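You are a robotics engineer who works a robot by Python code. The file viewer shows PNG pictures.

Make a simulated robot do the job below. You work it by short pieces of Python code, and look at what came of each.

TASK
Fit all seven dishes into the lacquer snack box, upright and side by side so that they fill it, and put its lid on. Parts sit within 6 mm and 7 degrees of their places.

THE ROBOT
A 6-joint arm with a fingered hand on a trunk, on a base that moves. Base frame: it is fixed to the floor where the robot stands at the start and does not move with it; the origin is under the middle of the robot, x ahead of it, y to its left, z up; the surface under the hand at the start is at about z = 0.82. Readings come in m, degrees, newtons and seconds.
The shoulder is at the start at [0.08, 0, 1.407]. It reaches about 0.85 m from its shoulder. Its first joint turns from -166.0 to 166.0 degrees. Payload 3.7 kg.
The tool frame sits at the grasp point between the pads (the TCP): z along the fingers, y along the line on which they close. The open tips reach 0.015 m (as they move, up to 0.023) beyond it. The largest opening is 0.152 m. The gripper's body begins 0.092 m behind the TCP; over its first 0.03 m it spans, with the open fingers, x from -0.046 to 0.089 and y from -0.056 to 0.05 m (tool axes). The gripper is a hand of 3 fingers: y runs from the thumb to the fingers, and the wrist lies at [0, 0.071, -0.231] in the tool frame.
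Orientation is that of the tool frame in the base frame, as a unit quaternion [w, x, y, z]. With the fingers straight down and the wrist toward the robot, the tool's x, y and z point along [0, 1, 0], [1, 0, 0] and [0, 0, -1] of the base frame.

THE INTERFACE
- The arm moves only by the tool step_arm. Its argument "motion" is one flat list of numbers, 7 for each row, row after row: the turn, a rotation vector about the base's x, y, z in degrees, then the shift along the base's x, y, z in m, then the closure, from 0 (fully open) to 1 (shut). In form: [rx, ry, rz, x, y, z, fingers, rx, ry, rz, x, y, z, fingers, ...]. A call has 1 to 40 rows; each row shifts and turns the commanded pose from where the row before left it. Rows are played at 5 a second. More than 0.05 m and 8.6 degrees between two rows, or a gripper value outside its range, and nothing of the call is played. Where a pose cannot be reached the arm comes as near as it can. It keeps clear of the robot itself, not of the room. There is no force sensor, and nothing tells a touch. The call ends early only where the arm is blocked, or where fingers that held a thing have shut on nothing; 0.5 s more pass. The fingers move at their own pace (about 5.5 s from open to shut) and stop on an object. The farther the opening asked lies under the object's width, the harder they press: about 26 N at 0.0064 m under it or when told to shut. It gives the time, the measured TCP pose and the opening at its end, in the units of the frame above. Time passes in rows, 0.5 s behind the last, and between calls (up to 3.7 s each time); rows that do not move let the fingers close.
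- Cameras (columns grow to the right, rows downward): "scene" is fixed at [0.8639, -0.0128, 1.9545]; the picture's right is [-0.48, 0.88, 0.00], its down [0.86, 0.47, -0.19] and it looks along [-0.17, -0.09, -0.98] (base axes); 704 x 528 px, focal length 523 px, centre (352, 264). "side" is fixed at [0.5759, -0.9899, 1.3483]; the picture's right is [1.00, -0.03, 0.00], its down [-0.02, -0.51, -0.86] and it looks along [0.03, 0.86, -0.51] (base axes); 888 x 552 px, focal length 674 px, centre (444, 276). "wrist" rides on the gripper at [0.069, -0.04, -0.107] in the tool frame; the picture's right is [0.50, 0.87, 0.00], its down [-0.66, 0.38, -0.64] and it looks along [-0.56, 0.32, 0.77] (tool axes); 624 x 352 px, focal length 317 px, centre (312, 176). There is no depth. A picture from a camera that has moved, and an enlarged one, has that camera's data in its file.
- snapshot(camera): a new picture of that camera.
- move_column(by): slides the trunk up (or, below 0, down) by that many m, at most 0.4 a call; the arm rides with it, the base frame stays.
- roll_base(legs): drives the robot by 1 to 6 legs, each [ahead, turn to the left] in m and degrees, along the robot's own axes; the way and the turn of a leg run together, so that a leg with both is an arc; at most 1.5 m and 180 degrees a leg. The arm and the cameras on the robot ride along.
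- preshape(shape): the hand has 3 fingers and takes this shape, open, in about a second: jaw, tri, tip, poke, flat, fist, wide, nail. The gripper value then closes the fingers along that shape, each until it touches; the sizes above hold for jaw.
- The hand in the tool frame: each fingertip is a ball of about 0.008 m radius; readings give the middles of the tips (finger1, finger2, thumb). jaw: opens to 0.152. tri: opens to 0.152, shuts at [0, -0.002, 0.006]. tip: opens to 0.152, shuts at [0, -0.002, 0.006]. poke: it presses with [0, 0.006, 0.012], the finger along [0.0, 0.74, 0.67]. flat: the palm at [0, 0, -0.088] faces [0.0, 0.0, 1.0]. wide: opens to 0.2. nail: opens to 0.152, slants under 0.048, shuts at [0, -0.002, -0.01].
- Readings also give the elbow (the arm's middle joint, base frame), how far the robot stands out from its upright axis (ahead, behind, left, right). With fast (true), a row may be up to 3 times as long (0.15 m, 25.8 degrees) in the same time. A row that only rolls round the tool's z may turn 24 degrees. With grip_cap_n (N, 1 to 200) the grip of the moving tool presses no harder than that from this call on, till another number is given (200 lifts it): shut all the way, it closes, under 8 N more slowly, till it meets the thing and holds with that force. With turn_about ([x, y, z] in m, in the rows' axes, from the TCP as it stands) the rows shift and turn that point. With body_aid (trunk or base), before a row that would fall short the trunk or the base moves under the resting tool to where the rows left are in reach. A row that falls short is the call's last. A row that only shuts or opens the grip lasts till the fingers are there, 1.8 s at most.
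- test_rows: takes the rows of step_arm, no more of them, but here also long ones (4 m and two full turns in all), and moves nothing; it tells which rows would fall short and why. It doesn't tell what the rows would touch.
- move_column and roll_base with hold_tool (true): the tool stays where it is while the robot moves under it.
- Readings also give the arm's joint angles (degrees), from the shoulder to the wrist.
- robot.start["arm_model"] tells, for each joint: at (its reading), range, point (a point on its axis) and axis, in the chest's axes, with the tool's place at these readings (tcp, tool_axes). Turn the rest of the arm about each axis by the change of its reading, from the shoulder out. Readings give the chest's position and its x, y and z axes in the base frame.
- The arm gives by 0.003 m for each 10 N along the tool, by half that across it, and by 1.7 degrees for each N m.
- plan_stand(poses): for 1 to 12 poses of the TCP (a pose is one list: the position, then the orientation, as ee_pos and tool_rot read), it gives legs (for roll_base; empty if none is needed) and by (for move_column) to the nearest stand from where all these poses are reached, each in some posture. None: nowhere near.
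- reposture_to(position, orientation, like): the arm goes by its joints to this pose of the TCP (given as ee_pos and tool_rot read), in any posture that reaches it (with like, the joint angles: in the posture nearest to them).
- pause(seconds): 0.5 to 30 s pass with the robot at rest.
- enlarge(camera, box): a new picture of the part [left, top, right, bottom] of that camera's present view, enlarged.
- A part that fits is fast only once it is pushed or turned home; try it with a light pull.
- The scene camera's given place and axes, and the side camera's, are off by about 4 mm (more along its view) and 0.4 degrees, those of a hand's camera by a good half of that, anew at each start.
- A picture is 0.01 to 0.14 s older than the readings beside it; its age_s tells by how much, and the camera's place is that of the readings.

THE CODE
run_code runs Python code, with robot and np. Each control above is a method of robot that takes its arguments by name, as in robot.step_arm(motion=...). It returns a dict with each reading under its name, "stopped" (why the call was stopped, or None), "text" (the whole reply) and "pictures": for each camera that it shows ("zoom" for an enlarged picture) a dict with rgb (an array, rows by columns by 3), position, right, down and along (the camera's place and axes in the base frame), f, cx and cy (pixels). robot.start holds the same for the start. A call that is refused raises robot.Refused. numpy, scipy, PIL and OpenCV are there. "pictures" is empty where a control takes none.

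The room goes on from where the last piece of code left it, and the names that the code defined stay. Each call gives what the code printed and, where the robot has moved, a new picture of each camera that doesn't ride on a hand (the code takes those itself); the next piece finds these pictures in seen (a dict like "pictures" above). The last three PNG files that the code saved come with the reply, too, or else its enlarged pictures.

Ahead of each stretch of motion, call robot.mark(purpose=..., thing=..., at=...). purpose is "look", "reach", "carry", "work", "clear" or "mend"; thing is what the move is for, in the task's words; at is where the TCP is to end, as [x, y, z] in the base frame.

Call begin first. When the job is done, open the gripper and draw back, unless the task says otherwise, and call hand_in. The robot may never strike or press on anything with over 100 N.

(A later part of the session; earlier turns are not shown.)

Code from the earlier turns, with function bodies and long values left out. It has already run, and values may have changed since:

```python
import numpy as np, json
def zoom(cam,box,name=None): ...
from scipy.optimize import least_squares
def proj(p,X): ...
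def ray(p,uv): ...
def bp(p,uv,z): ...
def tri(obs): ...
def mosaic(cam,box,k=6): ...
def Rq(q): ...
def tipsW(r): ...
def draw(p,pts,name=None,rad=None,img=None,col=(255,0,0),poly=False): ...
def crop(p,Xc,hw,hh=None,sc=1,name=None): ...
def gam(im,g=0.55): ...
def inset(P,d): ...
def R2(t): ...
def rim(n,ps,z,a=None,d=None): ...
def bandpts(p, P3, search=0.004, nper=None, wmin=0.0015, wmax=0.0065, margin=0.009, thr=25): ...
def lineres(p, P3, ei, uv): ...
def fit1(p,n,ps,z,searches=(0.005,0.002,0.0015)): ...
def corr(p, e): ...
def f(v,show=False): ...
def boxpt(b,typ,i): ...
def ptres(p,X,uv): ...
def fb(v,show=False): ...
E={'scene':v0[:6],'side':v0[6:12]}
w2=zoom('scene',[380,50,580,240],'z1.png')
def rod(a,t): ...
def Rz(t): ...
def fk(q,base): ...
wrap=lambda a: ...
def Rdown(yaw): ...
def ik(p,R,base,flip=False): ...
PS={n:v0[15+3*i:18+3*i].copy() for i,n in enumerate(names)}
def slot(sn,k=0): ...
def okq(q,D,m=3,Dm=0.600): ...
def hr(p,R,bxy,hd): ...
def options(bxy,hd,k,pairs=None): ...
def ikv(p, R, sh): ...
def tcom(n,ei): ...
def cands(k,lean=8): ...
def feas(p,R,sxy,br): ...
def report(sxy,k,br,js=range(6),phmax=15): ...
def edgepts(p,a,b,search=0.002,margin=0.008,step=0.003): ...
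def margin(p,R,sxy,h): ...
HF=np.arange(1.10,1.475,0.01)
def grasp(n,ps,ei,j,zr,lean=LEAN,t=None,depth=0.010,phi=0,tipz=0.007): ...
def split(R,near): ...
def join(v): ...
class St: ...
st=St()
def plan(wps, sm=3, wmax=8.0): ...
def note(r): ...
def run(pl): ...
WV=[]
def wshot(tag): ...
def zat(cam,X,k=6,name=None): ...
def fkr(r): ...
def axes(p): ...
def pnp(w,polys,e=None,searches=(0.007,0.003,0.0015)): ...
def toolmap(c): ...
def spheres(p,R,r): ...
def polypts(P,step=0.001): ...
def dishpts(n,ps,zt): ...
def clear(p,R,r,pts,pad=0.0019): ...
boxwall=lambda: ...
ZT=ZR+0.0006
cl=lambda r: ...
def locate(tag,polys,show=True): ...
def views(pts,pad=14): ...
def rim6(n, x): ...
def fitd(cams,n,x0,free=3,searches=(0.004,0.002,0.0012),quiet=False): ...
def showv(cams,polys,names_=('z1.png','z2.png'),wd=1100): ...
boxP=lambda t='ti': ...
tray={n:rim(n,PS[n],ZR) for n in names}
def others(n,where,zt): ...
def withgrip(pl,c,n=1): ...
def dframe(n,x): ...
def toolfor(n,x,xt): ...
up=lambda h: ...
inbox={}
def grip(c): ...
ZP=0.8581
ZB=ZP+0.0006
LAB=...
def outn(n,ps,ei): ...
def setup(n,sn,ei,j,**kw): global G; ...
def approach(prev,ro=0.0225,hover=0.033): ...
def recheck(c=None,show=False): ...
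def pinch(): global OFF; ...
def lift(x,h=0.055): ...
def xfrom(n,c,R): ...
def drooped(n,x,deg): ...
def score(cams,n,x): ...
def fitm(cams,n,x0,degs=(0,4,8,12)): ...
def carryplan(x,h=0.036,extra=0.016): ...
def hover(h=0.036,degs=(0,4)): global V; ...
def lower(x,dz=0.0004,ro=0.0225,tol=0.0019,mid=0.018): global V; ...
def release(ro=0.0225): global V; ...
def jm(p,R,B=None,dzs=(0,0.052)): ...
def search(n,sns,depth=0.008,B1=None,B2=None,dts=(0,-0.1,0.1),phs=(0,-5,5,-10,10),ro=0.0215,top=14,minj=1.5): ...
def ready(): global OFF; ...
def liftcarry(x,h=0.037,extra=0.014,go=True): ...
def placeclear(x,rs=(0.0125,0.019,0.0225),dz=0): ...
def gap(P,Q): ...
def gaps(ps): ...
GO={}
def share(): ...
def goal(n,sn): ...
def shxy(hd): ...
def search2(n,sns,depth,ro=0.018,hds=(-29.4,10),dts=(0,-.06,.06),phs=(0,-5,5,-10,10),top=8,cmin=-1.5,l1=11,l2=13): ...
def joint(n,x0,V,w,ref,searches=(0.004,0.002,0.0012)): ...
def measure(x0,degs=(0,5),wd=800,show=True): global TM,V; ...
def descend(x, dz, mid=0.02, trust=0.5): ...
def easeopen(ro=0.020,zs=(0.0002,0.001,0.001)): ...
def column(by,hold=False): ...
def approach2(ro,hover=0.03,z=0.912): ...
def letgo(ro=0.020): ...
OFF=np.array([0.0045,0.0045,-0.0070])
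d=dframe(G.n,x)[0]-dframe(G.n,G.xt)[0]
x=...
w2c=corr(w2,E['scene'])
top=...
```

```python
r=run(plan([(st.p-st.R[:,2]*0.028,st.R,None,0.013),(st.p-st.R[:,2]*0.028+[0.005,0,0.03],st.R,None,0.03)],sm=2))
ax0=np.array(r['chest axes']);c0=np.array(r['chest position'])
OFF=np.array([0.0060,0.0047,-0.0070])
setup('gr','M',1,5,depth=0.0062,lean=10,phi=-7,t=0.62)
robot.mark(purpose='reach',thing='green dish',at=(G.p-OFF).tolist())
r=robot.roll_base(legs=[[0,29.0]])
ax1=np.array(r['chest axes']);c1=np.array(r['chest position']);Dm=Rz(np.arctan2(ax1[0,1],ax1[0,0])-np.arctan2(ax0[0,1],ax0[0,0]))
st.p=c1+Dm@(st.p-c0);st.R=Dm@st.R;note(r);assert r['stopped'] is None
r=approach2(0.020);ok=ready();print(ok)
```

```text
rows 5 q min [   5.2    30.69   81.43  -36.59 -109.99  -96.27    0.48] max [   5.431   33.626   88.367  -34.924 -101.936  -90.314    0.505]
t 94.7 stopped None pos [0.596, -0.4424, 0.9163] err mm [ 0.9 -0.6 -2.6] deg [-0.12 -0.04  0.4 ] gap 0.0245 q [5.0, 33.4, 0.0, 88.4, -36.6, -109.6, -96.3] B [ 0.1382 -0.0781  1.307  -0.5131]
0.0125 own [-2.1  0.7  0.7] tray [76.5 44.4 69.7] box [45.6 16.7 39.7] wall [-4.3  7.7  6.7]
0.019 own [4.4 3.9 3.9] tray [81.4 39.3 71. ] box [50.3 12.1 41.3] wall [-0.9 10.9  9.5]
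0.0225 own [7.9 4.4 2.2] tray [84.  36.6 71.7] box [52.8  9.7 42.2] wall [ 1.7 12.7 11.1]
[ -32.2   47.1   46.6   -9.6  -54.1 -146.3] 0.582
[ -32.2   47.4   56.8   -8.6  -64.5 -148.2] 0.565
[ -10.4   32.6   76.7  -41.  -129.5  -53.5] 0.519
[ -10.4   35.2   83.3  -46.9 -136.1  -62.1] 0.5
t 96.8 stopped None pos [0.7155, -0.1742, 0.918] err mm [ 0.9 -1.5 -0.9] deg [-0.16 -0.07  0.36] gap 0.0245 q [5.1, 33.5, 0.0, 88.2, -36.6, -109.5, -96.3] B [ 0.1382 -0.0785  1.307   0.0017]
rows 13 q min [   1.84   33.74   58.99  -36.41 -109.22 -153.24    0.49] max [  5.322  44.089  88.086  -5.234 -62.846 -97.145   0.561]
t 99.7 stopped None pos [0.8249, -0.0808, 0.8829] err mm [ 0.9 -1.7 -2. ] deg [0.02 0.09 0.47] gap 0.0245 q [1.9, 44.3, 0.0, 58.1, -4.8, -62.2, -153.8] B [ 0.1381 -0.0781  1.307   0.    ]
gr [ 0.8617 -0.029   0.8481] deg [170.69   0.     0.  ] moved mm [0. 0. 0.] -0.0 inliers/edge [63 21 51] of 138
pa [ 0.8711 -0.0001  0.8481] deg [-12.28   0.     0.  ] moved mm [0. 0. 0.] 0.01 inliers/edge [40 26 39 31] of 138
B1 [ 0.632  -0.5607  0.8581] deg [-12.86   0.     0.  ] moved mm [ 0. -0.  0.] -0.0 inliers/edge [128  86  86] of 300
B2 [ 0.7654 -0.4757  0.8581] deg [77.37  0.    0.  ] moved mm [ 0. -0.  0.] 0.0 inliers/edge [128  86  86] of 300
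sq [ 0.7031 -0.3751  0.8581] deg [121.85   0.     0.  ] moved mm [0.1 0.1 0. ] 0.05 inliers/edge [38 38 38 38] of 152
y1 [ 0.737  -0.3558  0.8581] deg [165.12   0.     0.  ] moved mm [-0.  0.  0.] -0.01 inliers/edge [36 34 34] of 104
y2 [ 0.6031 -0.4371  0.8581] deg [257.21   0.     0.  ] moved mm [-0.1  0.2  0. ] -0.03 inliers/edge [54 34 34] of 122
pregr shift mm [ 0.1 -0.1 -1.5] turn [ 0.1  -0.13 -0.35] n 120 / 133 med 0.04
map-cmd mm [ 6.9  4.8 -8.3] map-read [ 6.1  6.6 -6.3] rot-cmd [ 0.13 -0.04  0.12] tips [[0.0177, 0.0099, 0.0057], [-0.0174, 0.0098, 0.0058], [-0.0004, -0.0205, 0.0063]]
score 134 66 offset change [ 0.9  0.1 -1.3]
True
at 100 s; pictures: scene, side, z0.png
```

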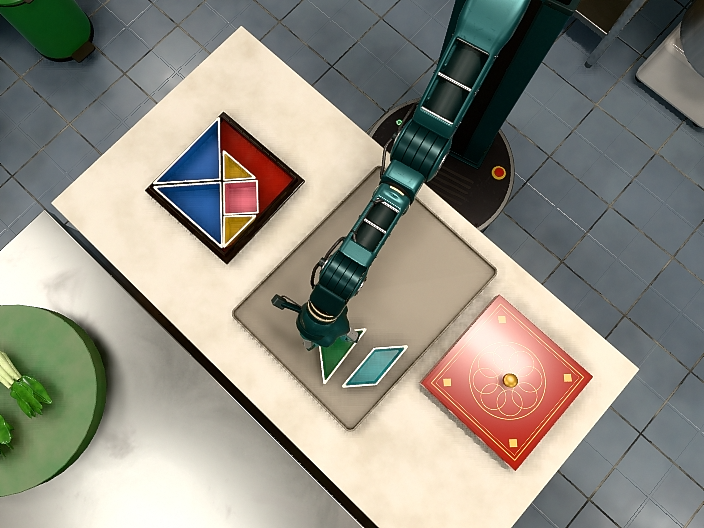

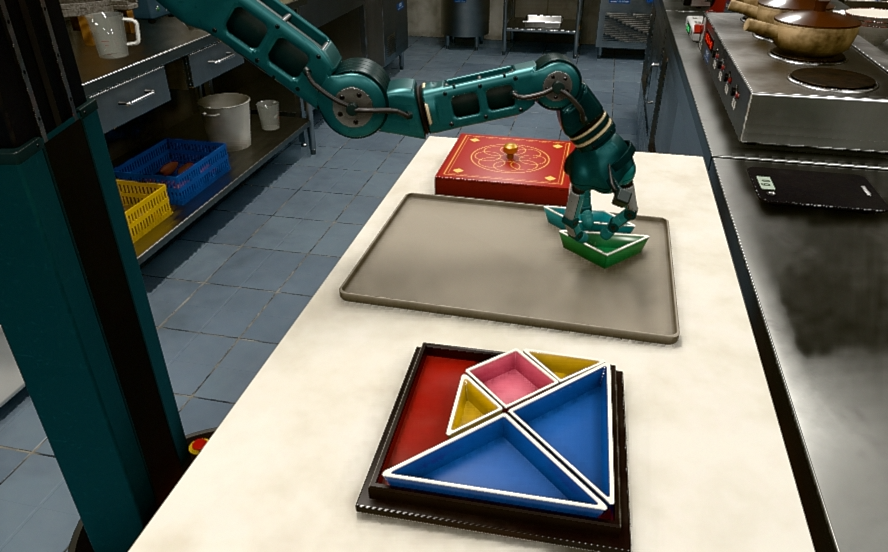

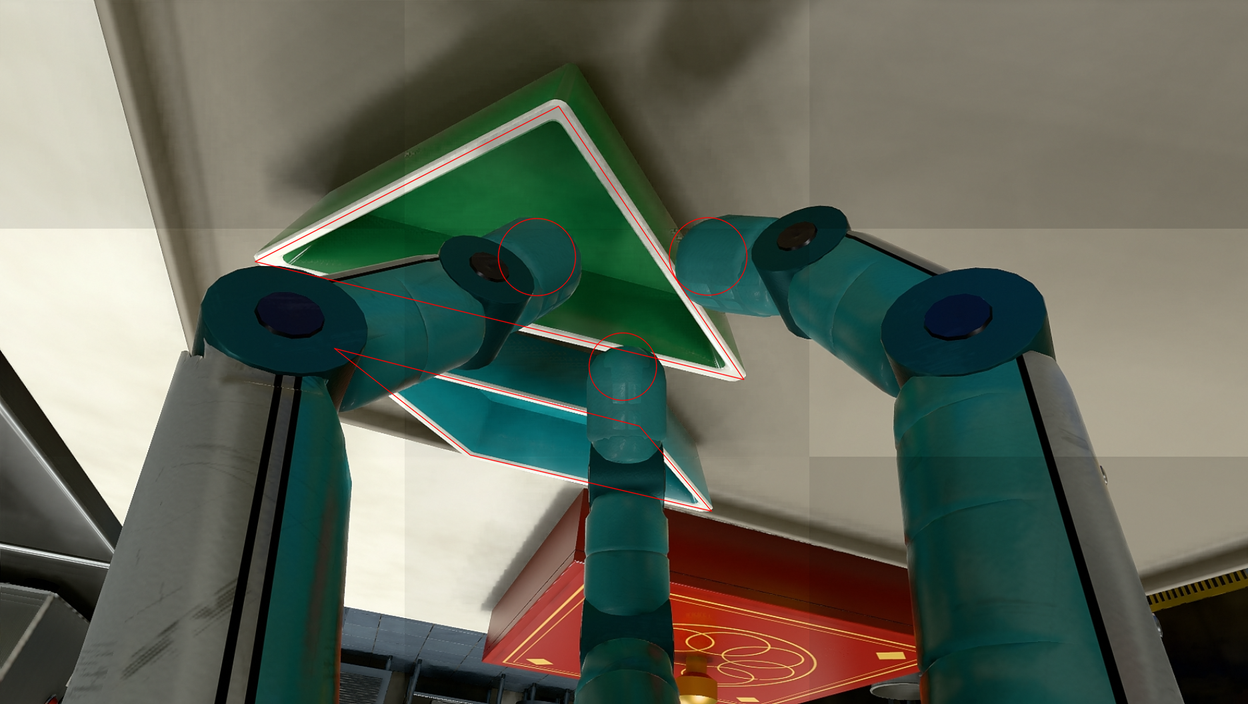

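```python
OFF=np.array([0.0068,0.0047,-0.0080]);x=pinch()
print((WV[-1]['pm']+WV[-1]['tips']@WV[-1]['Rm'].T).round(4))
```

```text
rows 5 q min [   1.47   43.87   53.24   -5.99  -62.1  -153.11    0.56] max [   1.987   44.046   58.274   -5.305  -56.977 -151.936    0.572]
t 103.2 stopped None pos [0.8263, -0.0736, 0.8541] err mm [ 1.8  0.  -2.4] deg [0.03 0.11 0.31] gap 0.004 q [1.2, 44.0, 0.0, 52.4, -5.7, -56.4, -152.3] B [ 0.1384 -0.078   1.307   0.    ]
gr [ 0.8611 -0.0296  0.8487] deg [171.27   0.61   0.67] moved mm [-0.5 -0.6  0.6] 0.57 inliers/edge [54  9 49] of 114
ggr shift mm [-0.7  0.7 -0.1] turn [-0.09 -0.15 -0.37] n 110 / 117 med 0.052
map-cmd mm [ 7.   5.3 -8.3] map-read [ 5.1  5.2 -5.9] rot-cmd [-0.06 -0.04 -0.06] tips [[0.0105, 0.0056, 0.006], [-0.0068, 0.0031, 0.0057], [-0.0003, -0.0073, 0.0036]]
[[ 0.8226 -0.0743  0.8403]
 [ 0.8317 -0.0599  0.8441]
 [ 0.8385 -0.0703  0.8447]]
at 103 s; pictures: scene, side, z0.png, z1.png
```

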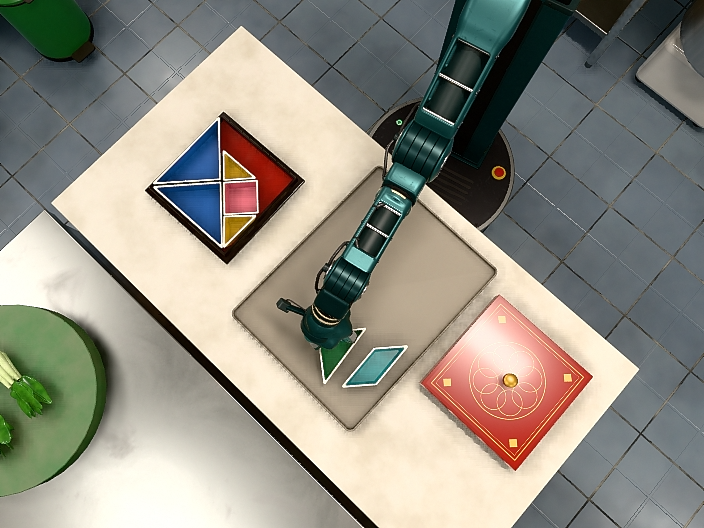

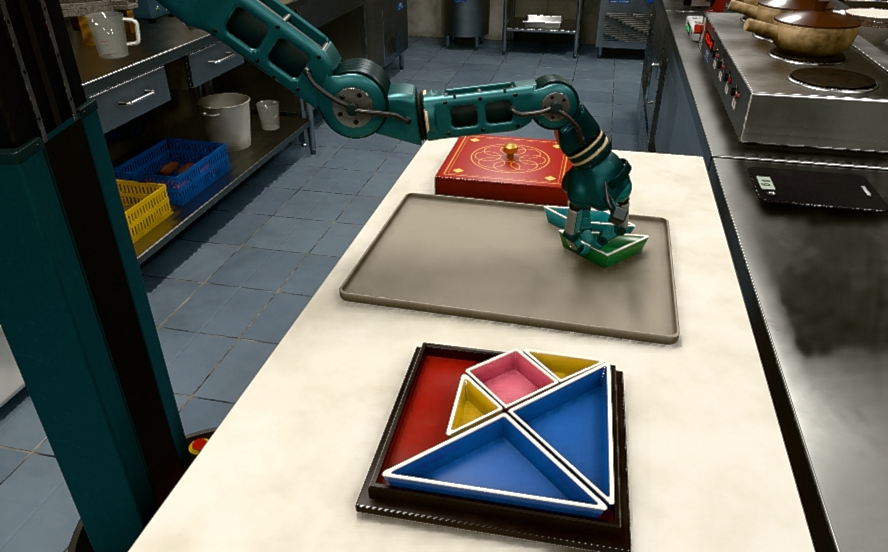

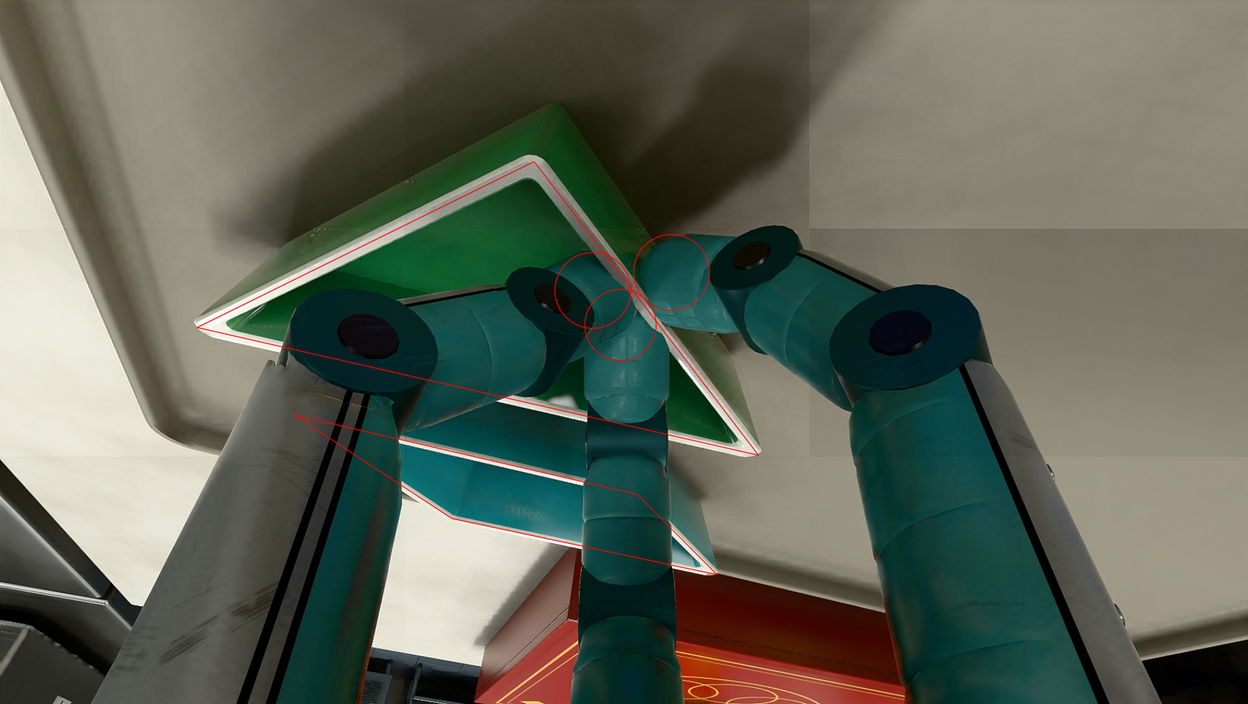

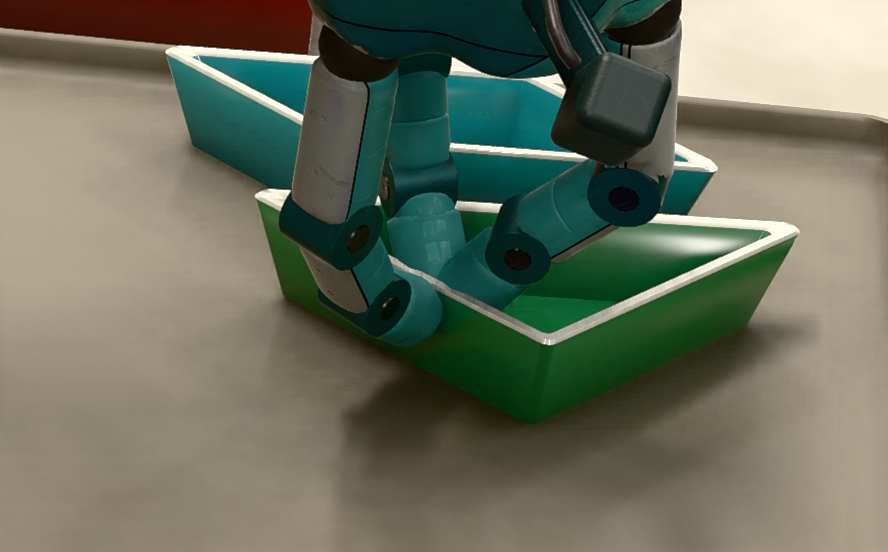

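```python
robot.mark(purpose='carry',thing='green dish',at=(G.pp-OFF).tolist());tray.pop('gr');xg=x.copy()
r=column(0.118)
x=measure(np.r_[xg[:4],0,0]+up(0.118))
pl=carryplan(x,h=0.037,extra=0.014);print(pl['ok']);print(pl['Q'].round(2));print(pl['X'][:,:3].round(3));print(ik(*toolfor('gr',x,G.xt+up(0.003)),st.B))
```

```text
t 105.3 stopped None pos [0.8266, -0.0738, 0.9736] err mm [ 2.1 -0.2 -1.3] deg [0.03 0.11 0.31] gap 0.0043 q [1.2, 44.2, 0.0, 52.3, -5.7, -56.4, -152.2] B [ 0.1391 -0.0782  1.4254  0.    ]
gr off mm [ 0.3 -0.   0.9] yaw, tilt [ 0.05 -0.1   0.7 ] inliers 166 179 map-cmd [ 7.4  5.5 -8.3] tips z [0.9591 0.9627 0.9629]
True
[[   1.48   42.98   54.62   -6.91  -57.59 -150.65    0.57]
 [   1.52   41.24   56.85   -9.45  -58.55 -147.01    0.56]
 [   1.61   38.61   59.94  -13.43  -60.02 -141.15    0.56]
 [   1.79   35.67   62.99  -17.99  -61.77 -134.07    0.55]
 [   2.05   33.01   65.35  -22.13  -63.48 -127.13    0.55]
 [   2.37   30.73   67.22  -25.83  -65.47 -120.44    0.54]
 [   2.73   28.97   68.89  -29.06  -68.23 -114.29    0.54]
 [   3.13   27.7    70.48  -31.86  -71.72 -108.77    0.53]
 [   3.59   26.8    72.    -34.26  -75.7  -103.79    0.53]
 [   4.17   26.     73.34  -36.27  -79.6   -99.02    0.53]
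 [   4.89   25.33   74.43  -37.93  -83.4   -94.43    0.52]
 [   5.79   25.     74.99  -39.24  -87.12  -90.05    0.52]
 [   6.85   25.     75.01  -40.27  -90.75  -85.83    0.52]
 [   8.07   25.29   74.55  -41.04  -94.25  -81.7     0.52]
 [   9.41   25.63   73.96  -41.56  -97.57  -77.55    0.53]
 [  10.87   26.01   73.3   -41.81 -100.7   -73.36    0.53]
 [  12.55   26.59   72.3   -41.73 -103.64  -69.24    0.53]
 [  14.45   27.45   70.87  -41.34 -106.39  -65.17    0.53]
 [  16.52   28.57   68.95  -40.67 -108.91  -61.06    0.54]
 [  18.67   29.81   66.78  -39.78 -111.17  -56.78    0.54]
 [  20.82   31.08   64.47  -38.67 -113.09  -52.3     0.55]
 [  22.47   32.11   61.94  -37.51 -113.85  -48.33    0.55]
 [  23.43   32.78   59.74  -36.61 -113.68  -45.56    0.56]
 [  23.69   33.05   58.28  -36.16 -113.    -44.31    0.56]
 [  23.69   33.11   57.73  -36.04 -112.6   -43.99    0.56]]
[[ 0.822 -0.076  0.973]
 [ 0.816 -0.081  0.967]
 [ 0.806 -0.09   0.958]
 [ 0.793 -0.102  0.947]
 [ 0.78  -0.113  0.936]
 [ 0.767 -0.124  0.926]
 [ 0.755 -0.136  0.919]
 [ 0.744 -0.147  0.916]
 [ 0.733 -0.159  0.916]
 [ 0.722 -0.171  0.916]
 [ 0.711 -0.183  0.916]
 [ 0.701 -0.195  0.916]
 [ 0.691 -0.207  0.916]
 [ 0.681 -0.22   0.916]
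 [ 0.672 -0.233  0.916]
 [ 0.662 -0.246  0.916]
 [ 0.653 -0.26   0.916]
 [ 0.644 -0.274  0.916]
 [ 0.635 -0.289  0.916]
 [ 0.626 -0.304  0.916]
 [ 0.617 -0.319  0.916]
 [ 0.61  -0.33   0.913]
 [ 0.607 -0.337  0.909]
 [ 0.605 -0.338  0.904]
 [ 0.605 -0.338  0.902]]
(array([  23.69123756,   34.88355344,   46.91588171,  -34.25042103, -105.20080572,  -38.49237652]), np.float64(0.5818950959364076))
at 105 s; pictures: scene, side, z1.png, z0.png
```

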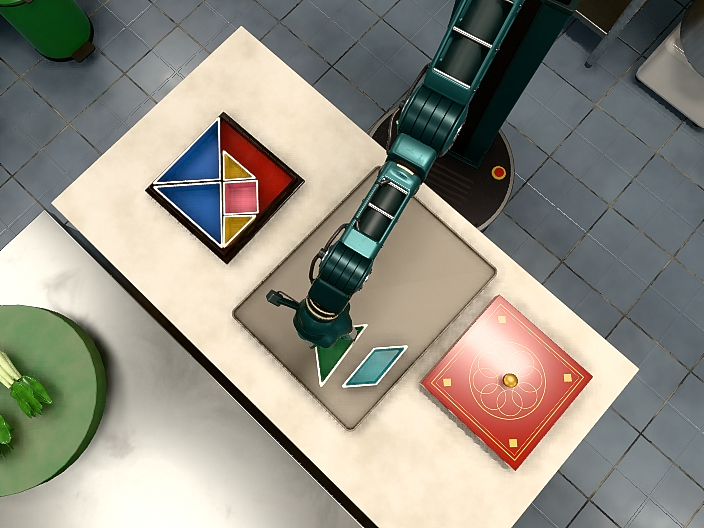

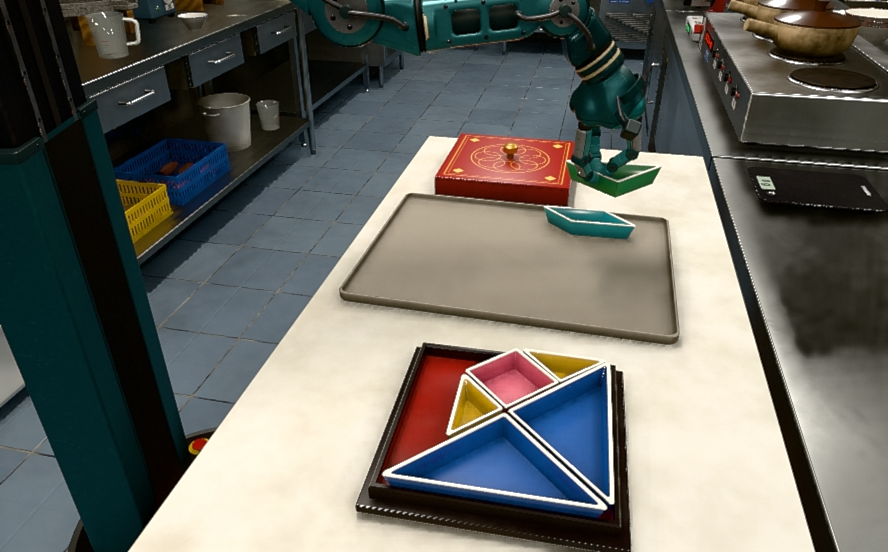

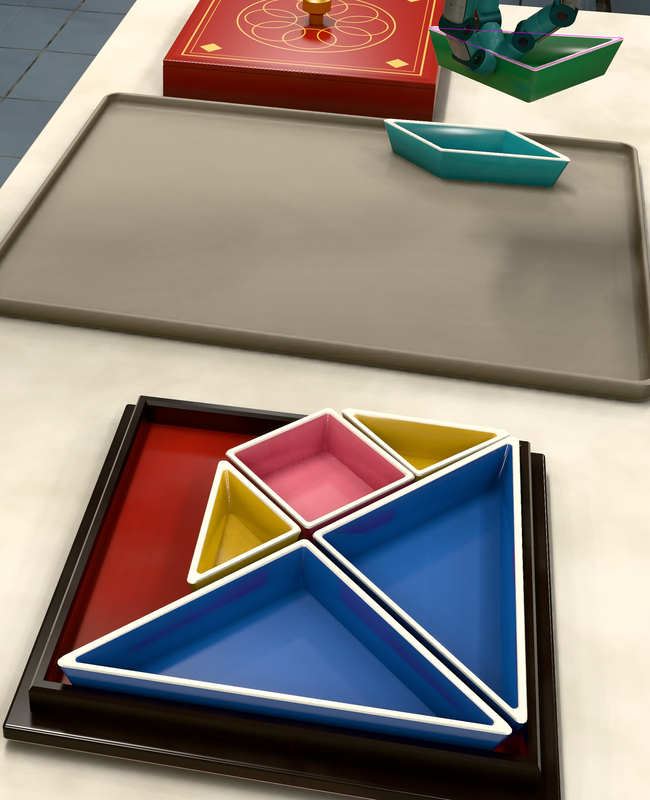

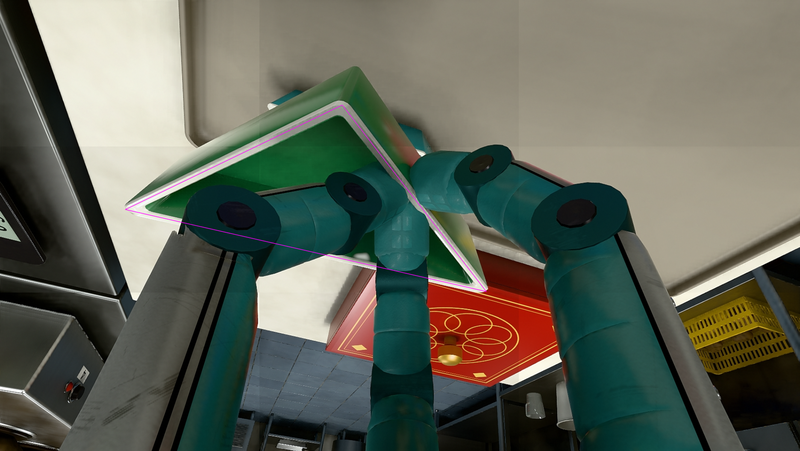

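```python
pl=carryplan(x,h=0.036,extra=0.011);t_=robot.test_rows(motion=pl['rows'].ravel().tolist())['text'];print(t_)
assert t_.startswith('every row')
r=run(pl);x=measure(G.xt+up(0.036));placeclear(x,rs=(0.0125,0.020),dz=0.003)
```

```text
every row is in reach
fingertips at the last pose, as now bent (base frame): [[0.61, -0.329, 0.891], [0.611, -0.343, 0.895], [0.601, -0.341, 0.895]]
rows 24 q min [   1.48   24.93   54.64  -41.7  -113.21 -150.57    0.53] max [ 23.691  42.939  74.237  -6.965 -57.58  -43.835   0.569]
t 110.5 stopped None pos [0.6083, -0.3395, 0.9003] err mm [ 2.8 -1.1 -0.8] deg [-0.14  0.22  0.25] gap 0.0043 q [23.3, 33.5, 0.0, 56.7, -36.1, -112.1, -43.6] B [ 0.1391 -0.0784  1.4254  0.    ]
gr off mm [-2.2  1.   0.9] yaw, tilt [-0.23 -0.22 -0.2 ] inliers 338 397 map-cmd [ 4.6  4.6 -7.5] tips z [0.8859 0.8897 0.89  ]
q (array([  23.72362833,   35.8486829 ,   44.91534358,  -34.11431127, -104.41829515,  -38.28428538]), np.float64(0.5848021924925271)) tips z [0.8493 0.8575 0.8532]
0.0125 own [-3.1  1.7  1.7] box [42.7 14.5 36.9] wall [-3.8  8.8  7.8]
0.02 own [4.4 3.9 5.4] box [48.   9.2 38.8] wall [-0.6 12.6 11.1]
at 110 s; pictures: scene, side, z1.png, z0.png
```

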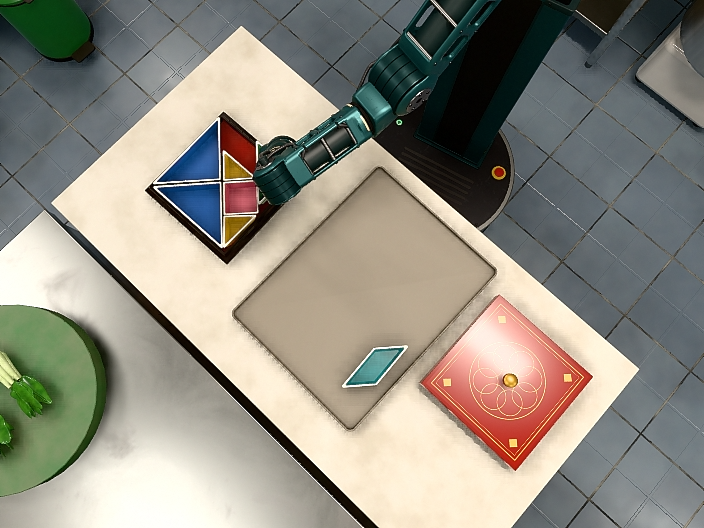

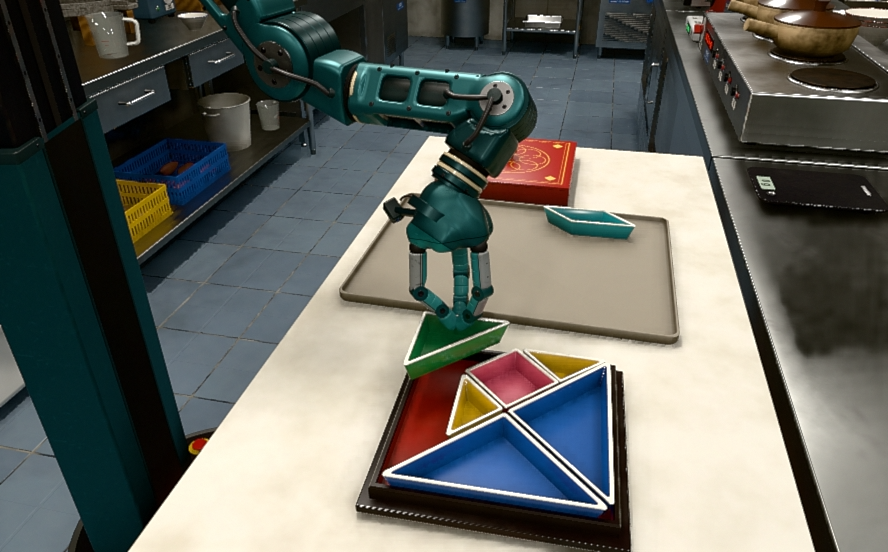

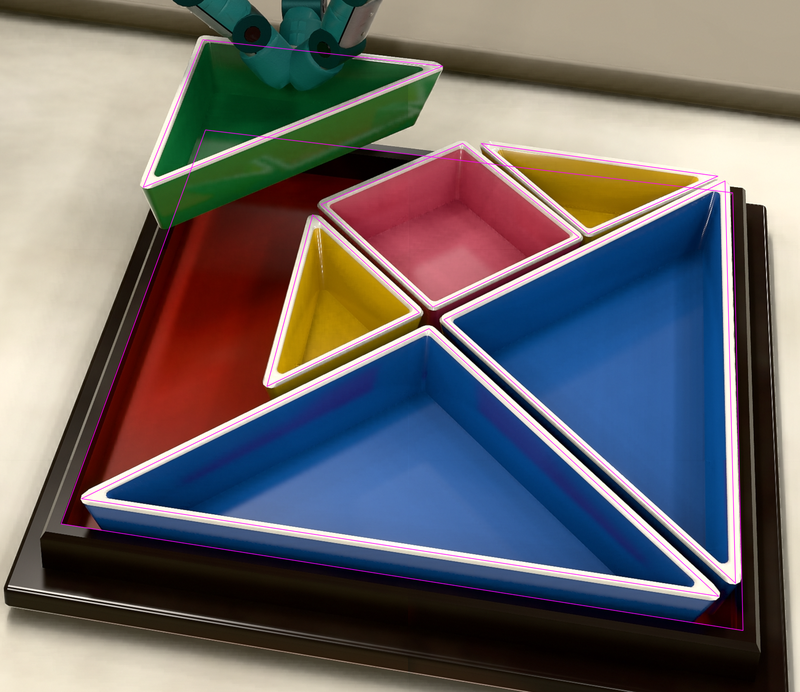

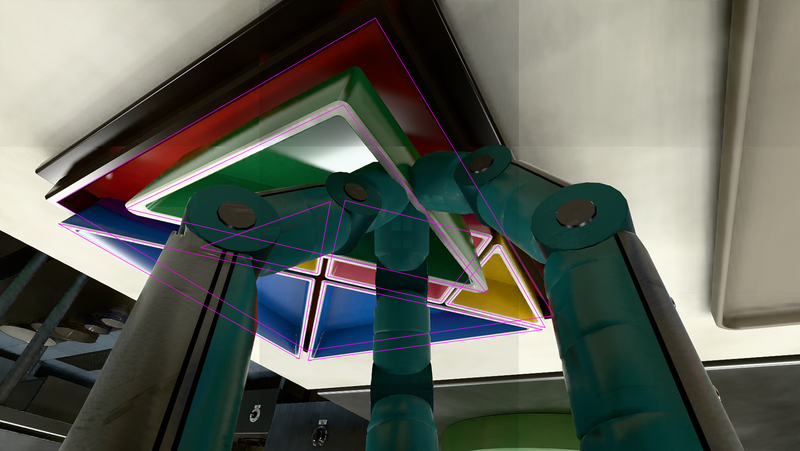

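```python
OFF=np.array([0.0048,0.0046,-0.0075])
def descend2(x,dz,deg,mid=0.02,trust=0.7):
    e=(TM[0]-st.p)-OFF;sh=e*(1-trust);xe=drooped(G.n,G.xt+up(dz),deg)
    (p1,R1),(p2,R2_)=toolfor(G.n,x,xe+up(mid)),toolfor(G.n,x,xe)
    run(plan([(p1+sh,R1,None,0.008),(p2+sh,R2_,None,0.006)],sm=2));y=measure(xe,(0,));print('rim z',rim6(G.n,y)[:,2].round(4))
    return y,dframe(G.n,y)[0]-dframe(G.n,xe)[0]
x,d=descend2(x,0.0040,2.0)
if np.abs(d).max()<0.0015: x=easeopen();share()
```

```text
rows 7 q min [  23.83   33.34   45.36  -35.61 -111.97  -43.72    0.57] max [  24.685   36.016   56.747  -32.74  -104.568  -39.937    0.584]
t 112.2 stopped None pos [0.6077, -0.34, 0.8668] err mm [ 0.3 -0.3 -1.2] deg [-0.04  0.1   0.34] gap 0.0044 q [24.2, 36.6, 0.0, 43.9, -33.0, -103.8, -39.8] B [ 0.1389 -0.0782  1.4251  0.    ]
gr off mm [-0.6 -0.1 -0.5] yaw, tilt [0.45 0.1  0.33] inliers 372 441 map-cmd [ 3.9  5.  -7.6] tips z [0.8531 0.8564 0.8567]
rim z [0.8583 0.8612 0.8618]
t 114.1 stopped None pos [0.6078, -0.3393, 0.8697] err mm [ 0.4  0.4 -0.5] deg [-0.13  0.17  0.33] gap 0.0245 q [24.2, 36.4, 0.0, 45.0, -33.2, -104.6, -40.3] B [ 0.1394 -0.0787  1.425   0.    ]
gr off mm [-1.  -0.9 -0.2] yaw, tilt [ 0.61 -0.34 -0.23] inliers 415 483 map-cmd [ 4.   4.8 -7.8] tips z [0.8531 0.8607 0.8567]
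{'B1': [-0.9, -2.1], 'B2': [0.0, 0.4], 'sq': [-0.6, 2.0], 'y1': [0.6, 0.8], 'y2': [-1.7, 1.8], 'gr': [-2.6, 1.1], 'pa': [-2.0, -1.2]}
{'B1-wall': 1.1, 'B1-B2': 3.9, 'B1-sq': 4.8, 'B1-pa': 3.2, 'B2-wall': 2.7, 'B2-sq': 3.3, 'B2-y1': -0.0, 'B2-y2': 4.4, 'sq-wall': 2.5, 'sq-y1': 0.7, 'sq-y2': 2.4, 'sq-gr': 2.3, 'y1-wall': 0.8, 'y2-gr': 3.1, 'y2-pa': 2.0, 'gr-wall': 0.1, 'gr-pa': 3.0, 'pa-wall': 1.2}
at 114 s; pictures: scene, side, z1.png, z0.png
```

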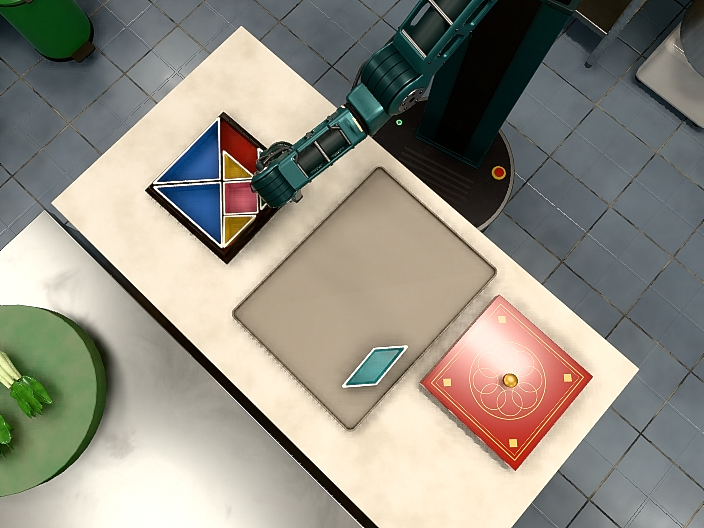

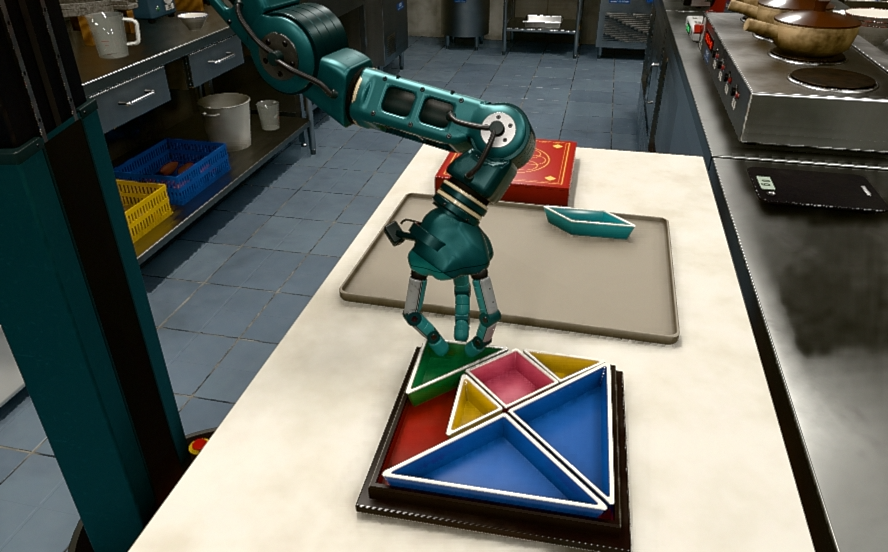

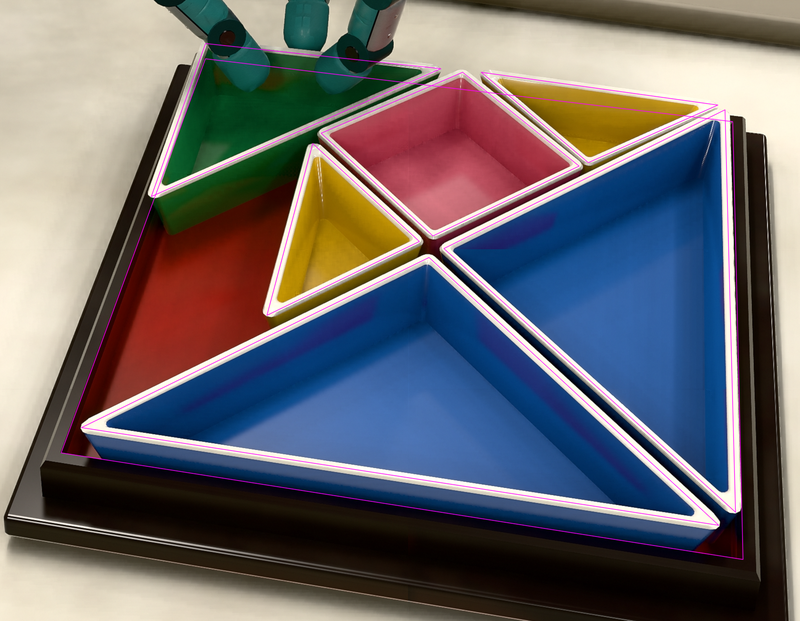

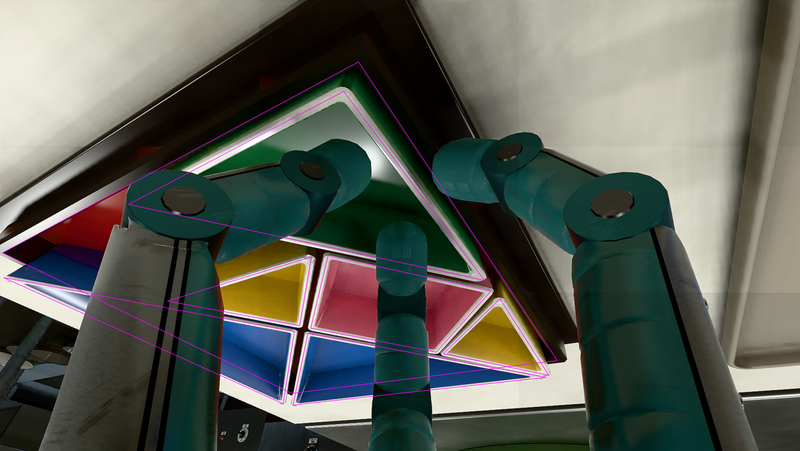

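```python
OFF=np.array([0.0066,0.0050,-0.0080])
setup('pa','P',0,4,depth=0.0056,lean=12,phi=2,t=0.33)
Bn=np.r_[st.B[:2],1.245,st.B[3]];print('margins at low trunk',jm(G.p,G.R,Bn),jm(G.pp,G.Rp,Bn))
s0,s1=split(st.R,2),split(G.R,2);print(np.degrees(s0),np.degrees(s1))
pm=np.array([0.755,-0.125,0.935]);Rm=join(s0+(s1-s0)*0.95);print(ik(pm,Rm,st.B),ik(pm,Rm,Bn))
a=st.p-st.R[:,2]*0.028
pl=plan([(a,st.R,None,0.013),(pm,Rm,None,0.036)]);print(pl['ok'],pl['X'][:8,:3].round(3))
assert jm(pm+OFF,Rm,Bn,(0,))>3 and min(jm(G.p,G.R,Bn),jm(G.pp,G.Rp,Bn))>3
robot.mark(purpose='reach',thing=LAB['pa'],at=(G.p-OFF).tolist())
r=run(pl);r=column(1.245-st.B[2],True)
r=approach2(0.020);ok=ready();print(ok)
```

```text
0.0125 own [-0.  -1.4  0.1] tray None box [16.1 25.9 42.8] wall [-3.5  5.7 -2.9]
0.019 own [3.2 5.  3.3] tray None box [14.4 21.2 41.1] wall [-1.6 11.8 -0.8]
0.0225 own [5.  8.5 5. ] tray None box [13.8 18.7 40.2] wall [-0.6 15.   0.4]
None 0.654
None 0.63
[ 45.1  27.2  61.6 -36.1 -78.8 -83.8] 0.555
[ 45.1  26.6  73.5 -35.3 -88.  -90.5] 0.527
margins at low trunk 11.513672003665265 0.14526706103943354
[-9.66753091 -4.33650803 17.28713539] [ 11.29189423  -4.52044927 137.50660098]
(array([   4.26044372,   31.47759996,   69.31421167,  -18.90635801,  -69.37118093, -130.40281966]), np.float64(0.5377439026056131)) (array([   4.26044372,   42.20247974,   90.33641916,  -17.91055207,  -99.57131492, -140.3578128 ]), np.float64(0.4781531616795473))
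True [[ 0.607 -0.339  0.872]
 [ 0.607 -0.338  0.879]
 [ 0.607 -0.335  0.888]
 [ 0.611 -0.328  0.896]
 [ 0.618 -0.317  0.901]
 [ 0.628 -0.303  0.903]
 [ 0.639 -0.288  0.906]
 [ 0.649 -0.274  0.909]]
Traceback (most recent call last):
  File "code57", line 9, in <module>
    assert jm(pm+OFF,Rm,Bn,(0,))>3 and min(jm(G.p,G.R,Bn),jm(G.pp,G.Rp,Bn))>3
           ^^^^^^^^^^^^^^^^^^^^^^^^^^^^^^^^^^^^^^^^^^^^^^^^^^^^^^^^^^^^^^^^^^
AssertionError
at 114 s; pictures: none, as the robot has not moved
```

```python
for h in (1.245,1.26,1.275,1.29):
    Bn=np.r_[st.B[:2],h,st.B[3]]
    print(h,[(ph,round(jm(*grasp('pa',PS['pa'],0,4,ZT,lean=12,depth=.0056,phi=ph,t=.33),Bn),1),round(jm(*grasp('pa',GO['P'],0,4,ZB,lean=13,depth=.0056,phi=ph,t=.33),Bn),1)) for ph in (2,4,6)],
      'lid',[(y,round(jm(np.array([.7457,.2837,.878]),Rdown(np.radians(y)),Bn),1),round(jm(np.array([.658,-.4515,.89]),Rdown(np.radians(y-88.5)),Bn),1)) for y in (185,192)])
print(ik(G.pp-OFF+[0,0,.05],G.Rp,np.r_[st.B[:2],1.245,st.B[3]]))
```

```text
1.245 [(2, np.float64(11.6), np.float64(0.2)), (4, np.float64(14.9), np.float64(1.0)), (6, np.float64(18.0), np.float64(1.8))] lid [(185, np.float64(10.3), np.float64(20.4)), (192, np.float64(12.3), np.float64(22.1))]
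1.26 [(2, np.float64(9.5), np.float64(2.1)), (4, np.float64(12.7), np.float64(2.8)), (6, np.float64(15.8), np.float64(3.6))] lid [(185, np.float64(8.6), np.float64(22.2)), (192, np.float64(10.6), np.float64(24.0))]
1.275 [(2, np.float64(7.2), np.float64(4.1)), (4, np.float64(10.3), np.float64(4.8)), (6, np.float64(13.4), np.float64(5.5))] lid [(185, np.float64(6.6), np.float64(24.1)), (192, np.float64(8.7), np.float64(25.0))]
1.29 [(2, np.float64(4.8), np.float64(6.1)), (4, np.float64(7.8), np.float64(6.8)), (6, np.float64(10.8), np.float64(7.5))] lid [(185, np.float64(4.5), np.float64(26.1)), (192, np.float64(6.5), np.float64(25.9))]
(array([  45.11305741,   36.88928899,   96.25804808,  -39.47962771, -114.60734153, -110.81589792]), np.float64(0.45848807298773))
at 114 s; pictures: none, as the robot has not moved
```

```python
setup('pa','P',0,4,depth=0.0056,lean=12,phi=2.5,t=0.33)
s1=split(G.R,2);Rm=join(s0+(s1-s0)*0.95)
robot.mark(purpose='reach',thing=LAB['pa'],at=(G.p-OFF).tolist())
r=run(plan([(a,st.R,None,0.013),(pm,Rm,None,0.036)]));r=column(1.272-st.B[2],True)
r=approach2(0.020);ok=ready();print(ok)
```

```text
0.0125 own [-0.  -1.4  0.1] tray None box [15.9 25.9 42.9] wall [-3.6  5.7 -2.8]
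0.019 own [3.2 5.  3.3] tray None box [14.3 21.2 41.2] wall [-1.7 11.8 -0.7]
0.0225 own [5.  8.5 5. ] tray None box [13.7 18.7 40.3] wall [-0.8 15.   0.6]
None 0.653
None 0.629
[ 44.9  27.   61.8 -36.6 -78.8 -83.4] 0.555
[ 44.9  26.4  73.7 -35.8 -87.9 -90.1] 0.527
rows 20 q min [   4.22   30.17   47.58  -40.   -110.9  -130.18    0.53] max [ 24.635  35.416  70.518 -19.076 -69.145 -40.803   0.581]
t 118.6 stopped None pos [0.7545, -0.127, 0.9335] err mm [-0.5 -2.  -1.5] deg [-0.04 -0.06  0.33] gap 0.0245 q [4.1, 31.0, 0.0, 69.8, -18.8, -68.8, -130.6] B [ 0.1393 -0.0787  1.425   0.    ]
t 121.5 stopped None pos [0.7548, -0.1265, 0.9346] err mm [-0.2 -1.5 -0.4] deg [-0.11 -0.21  0.32] gap 0.0244 q [4.2, 39.2, 0.0, 89.4, -17.6, -95.1, -139.3] B [ 0.1384 -0.0783  1.2728  0.    ]
rows 7 q min [  -7.42   39.89   49.88  -21.64  -94.39 -138.29    0.49] max [   3.548   52.542   87.603  -18.007  -71.403 -124.615    0.577]
t 123.9 stopped None pos [0.8407, -0.013, 0.8828] err mm [-0.8 -4.  -2.4] deg [-0.13  0.06  0.37] gap 0.0244 q [-7.4, 52.4, 0.0, 49.7, -21.4, -70.9, -125.2] B [ 0.1383 -0.0782  1.2728  0.    ]
pa [ 0.8711 -0.0002  0.8481] deg [-12.31   0.     0.  ] moved mm [ 0.  -0.1  0. ] -0.03 inliers/edge [39 30 42 35] of 152
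B1 [ 0.632  -0.5607  0.8581] deg [-12.86   0.     0.  ] moved mm [-0.  0.  0.] 0.0 inliers/edge [128  86  86] of 300
B2 [ 0.7654 -0.4758  0.8581] deg [77.37  0.    0.  ] moved mm [-0. -0.  0.] 0.0 inliers/edge [128  86  86] of 300
sq [ 0.7031 -0.3751  0.8581] deg [121.85   0.     0.  ] moved mm [ 0. -0.  0.] 0.0 inliers/edge [38 38 38 38] of 152
y1 [ 0.737  -0.3559  0.8581] deg [165.14   0.     0.  ] moved mm [-0. -0.  0.] 0.02 inliers/edge [32 34 34] of 100
y2 [ 0.603  -0.4371  0.8581] deg [257.21   0.     0.  ] moved mm [-0.  0.  0.] 0.0 inliers/edge [54 34 34] of 122
gr [ 0.6144 -0.3838  0.8581] deg [32.7  0.   0. ] moved mm [0.1 0.1 0. ] -0.01 inliers/edge [84 52 56] of 192
prepa shift mm [-0.1 -2.4 -1.2] turn [-0.    0.03 -0.03] n 33 / 39 med 0.011
map-cmd mm [ 6.5  2.6 -9.2] map-read [ 7.3  6.6 -6.8] rot-cmd [-0.13  0.09  0.34] tips [[0.0182, 0.0102, 0.0062], [-0.0179, 0.0105, 0.0054], [0.0003, -0.0209, 0.0055]]
score 146 33 offset change [-0.1 -2.4 -1.2]
True
at 124 s; pictures: scene, side, z0.png
```

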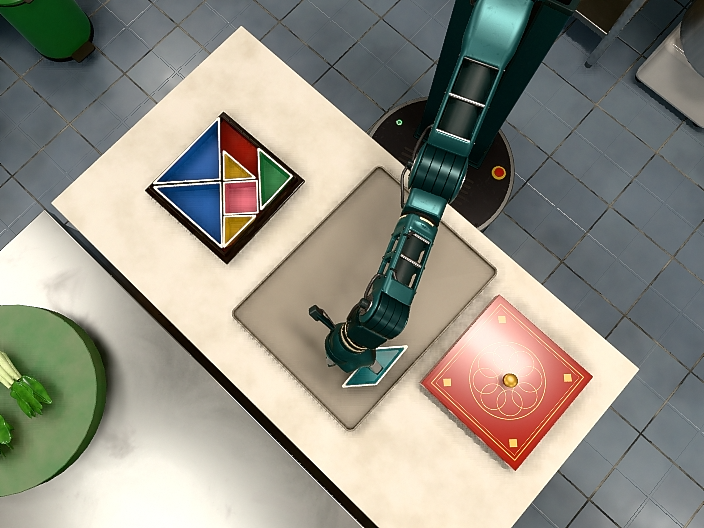

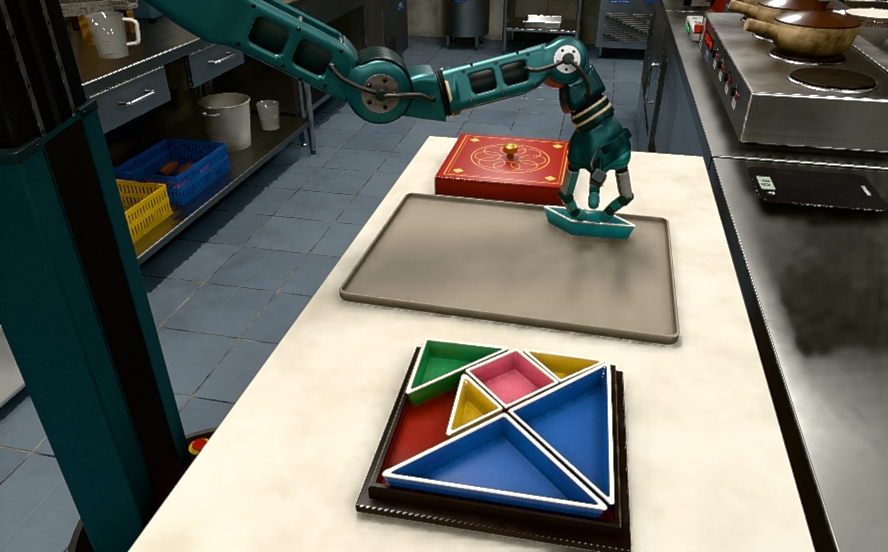

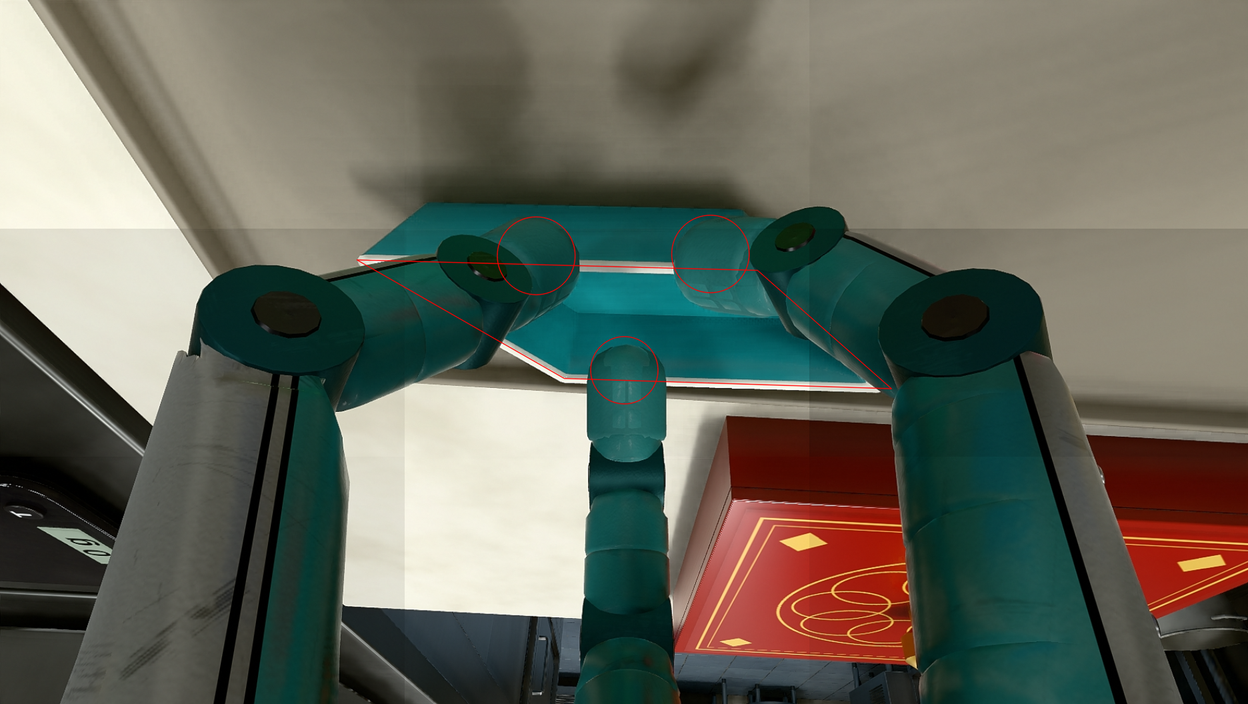

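```python
OFF=np.array([0.0060,0.0029,-0.0087]);x=pinch()
print((WV[-1]['pm']+WV[-1]['tips']@WV[-1]['Rm'].T).round(4))
```

```text
rows 6 q min [  -8.27   52.62   40.86  -23.27  -70.86 -124.32    0.58] max [  -7.484   53.871   49.193  -21.746  -64.603 -120.613    0.59 ]
t 126.9 stopped None pos [0.8446, -0.0031, 0.8534] err mm [-0.3 -3.  -3.2] deg [-0.06  0.22  0.28] gap 0.0019 q [-8.3, 53.7, 0.0, 40.6, -23.1, -64.0, -121.1] B [ 0.1384 -0.0783  1.2728  0.    ]
pa [0.8707 0.0008 0.8482] deg [-12.48  -0.16  -0.05] moved mm [-0.4  1.   0.1] -0.17 inliers/edge [18 26 38 28] of 112
gpa shift mm [ 0.2 -0.5 -1. ] turn [-0.01 -0.07  0.03] n 20 / 26 med 0.018
map-cmd mm [ 6.3  2.4 -9.7] map-read [ 6.6  5.4 -6.5] rot-cmd [-0.08  0.15  0.31] tips [[0.0061, 0.0039, 0.0045], [-0.0102, 0.0061, 0.0074], [-0.0003, -0.0062, 0.0053]]
[[ 0.8446  0.0013  0.8416]
 [ 0.854   0.0151  0.8421]
 [ 0.8564 -0.0006  0.8414]]
at 127 s; pictures: scene, side, z0.png, z1.png
```

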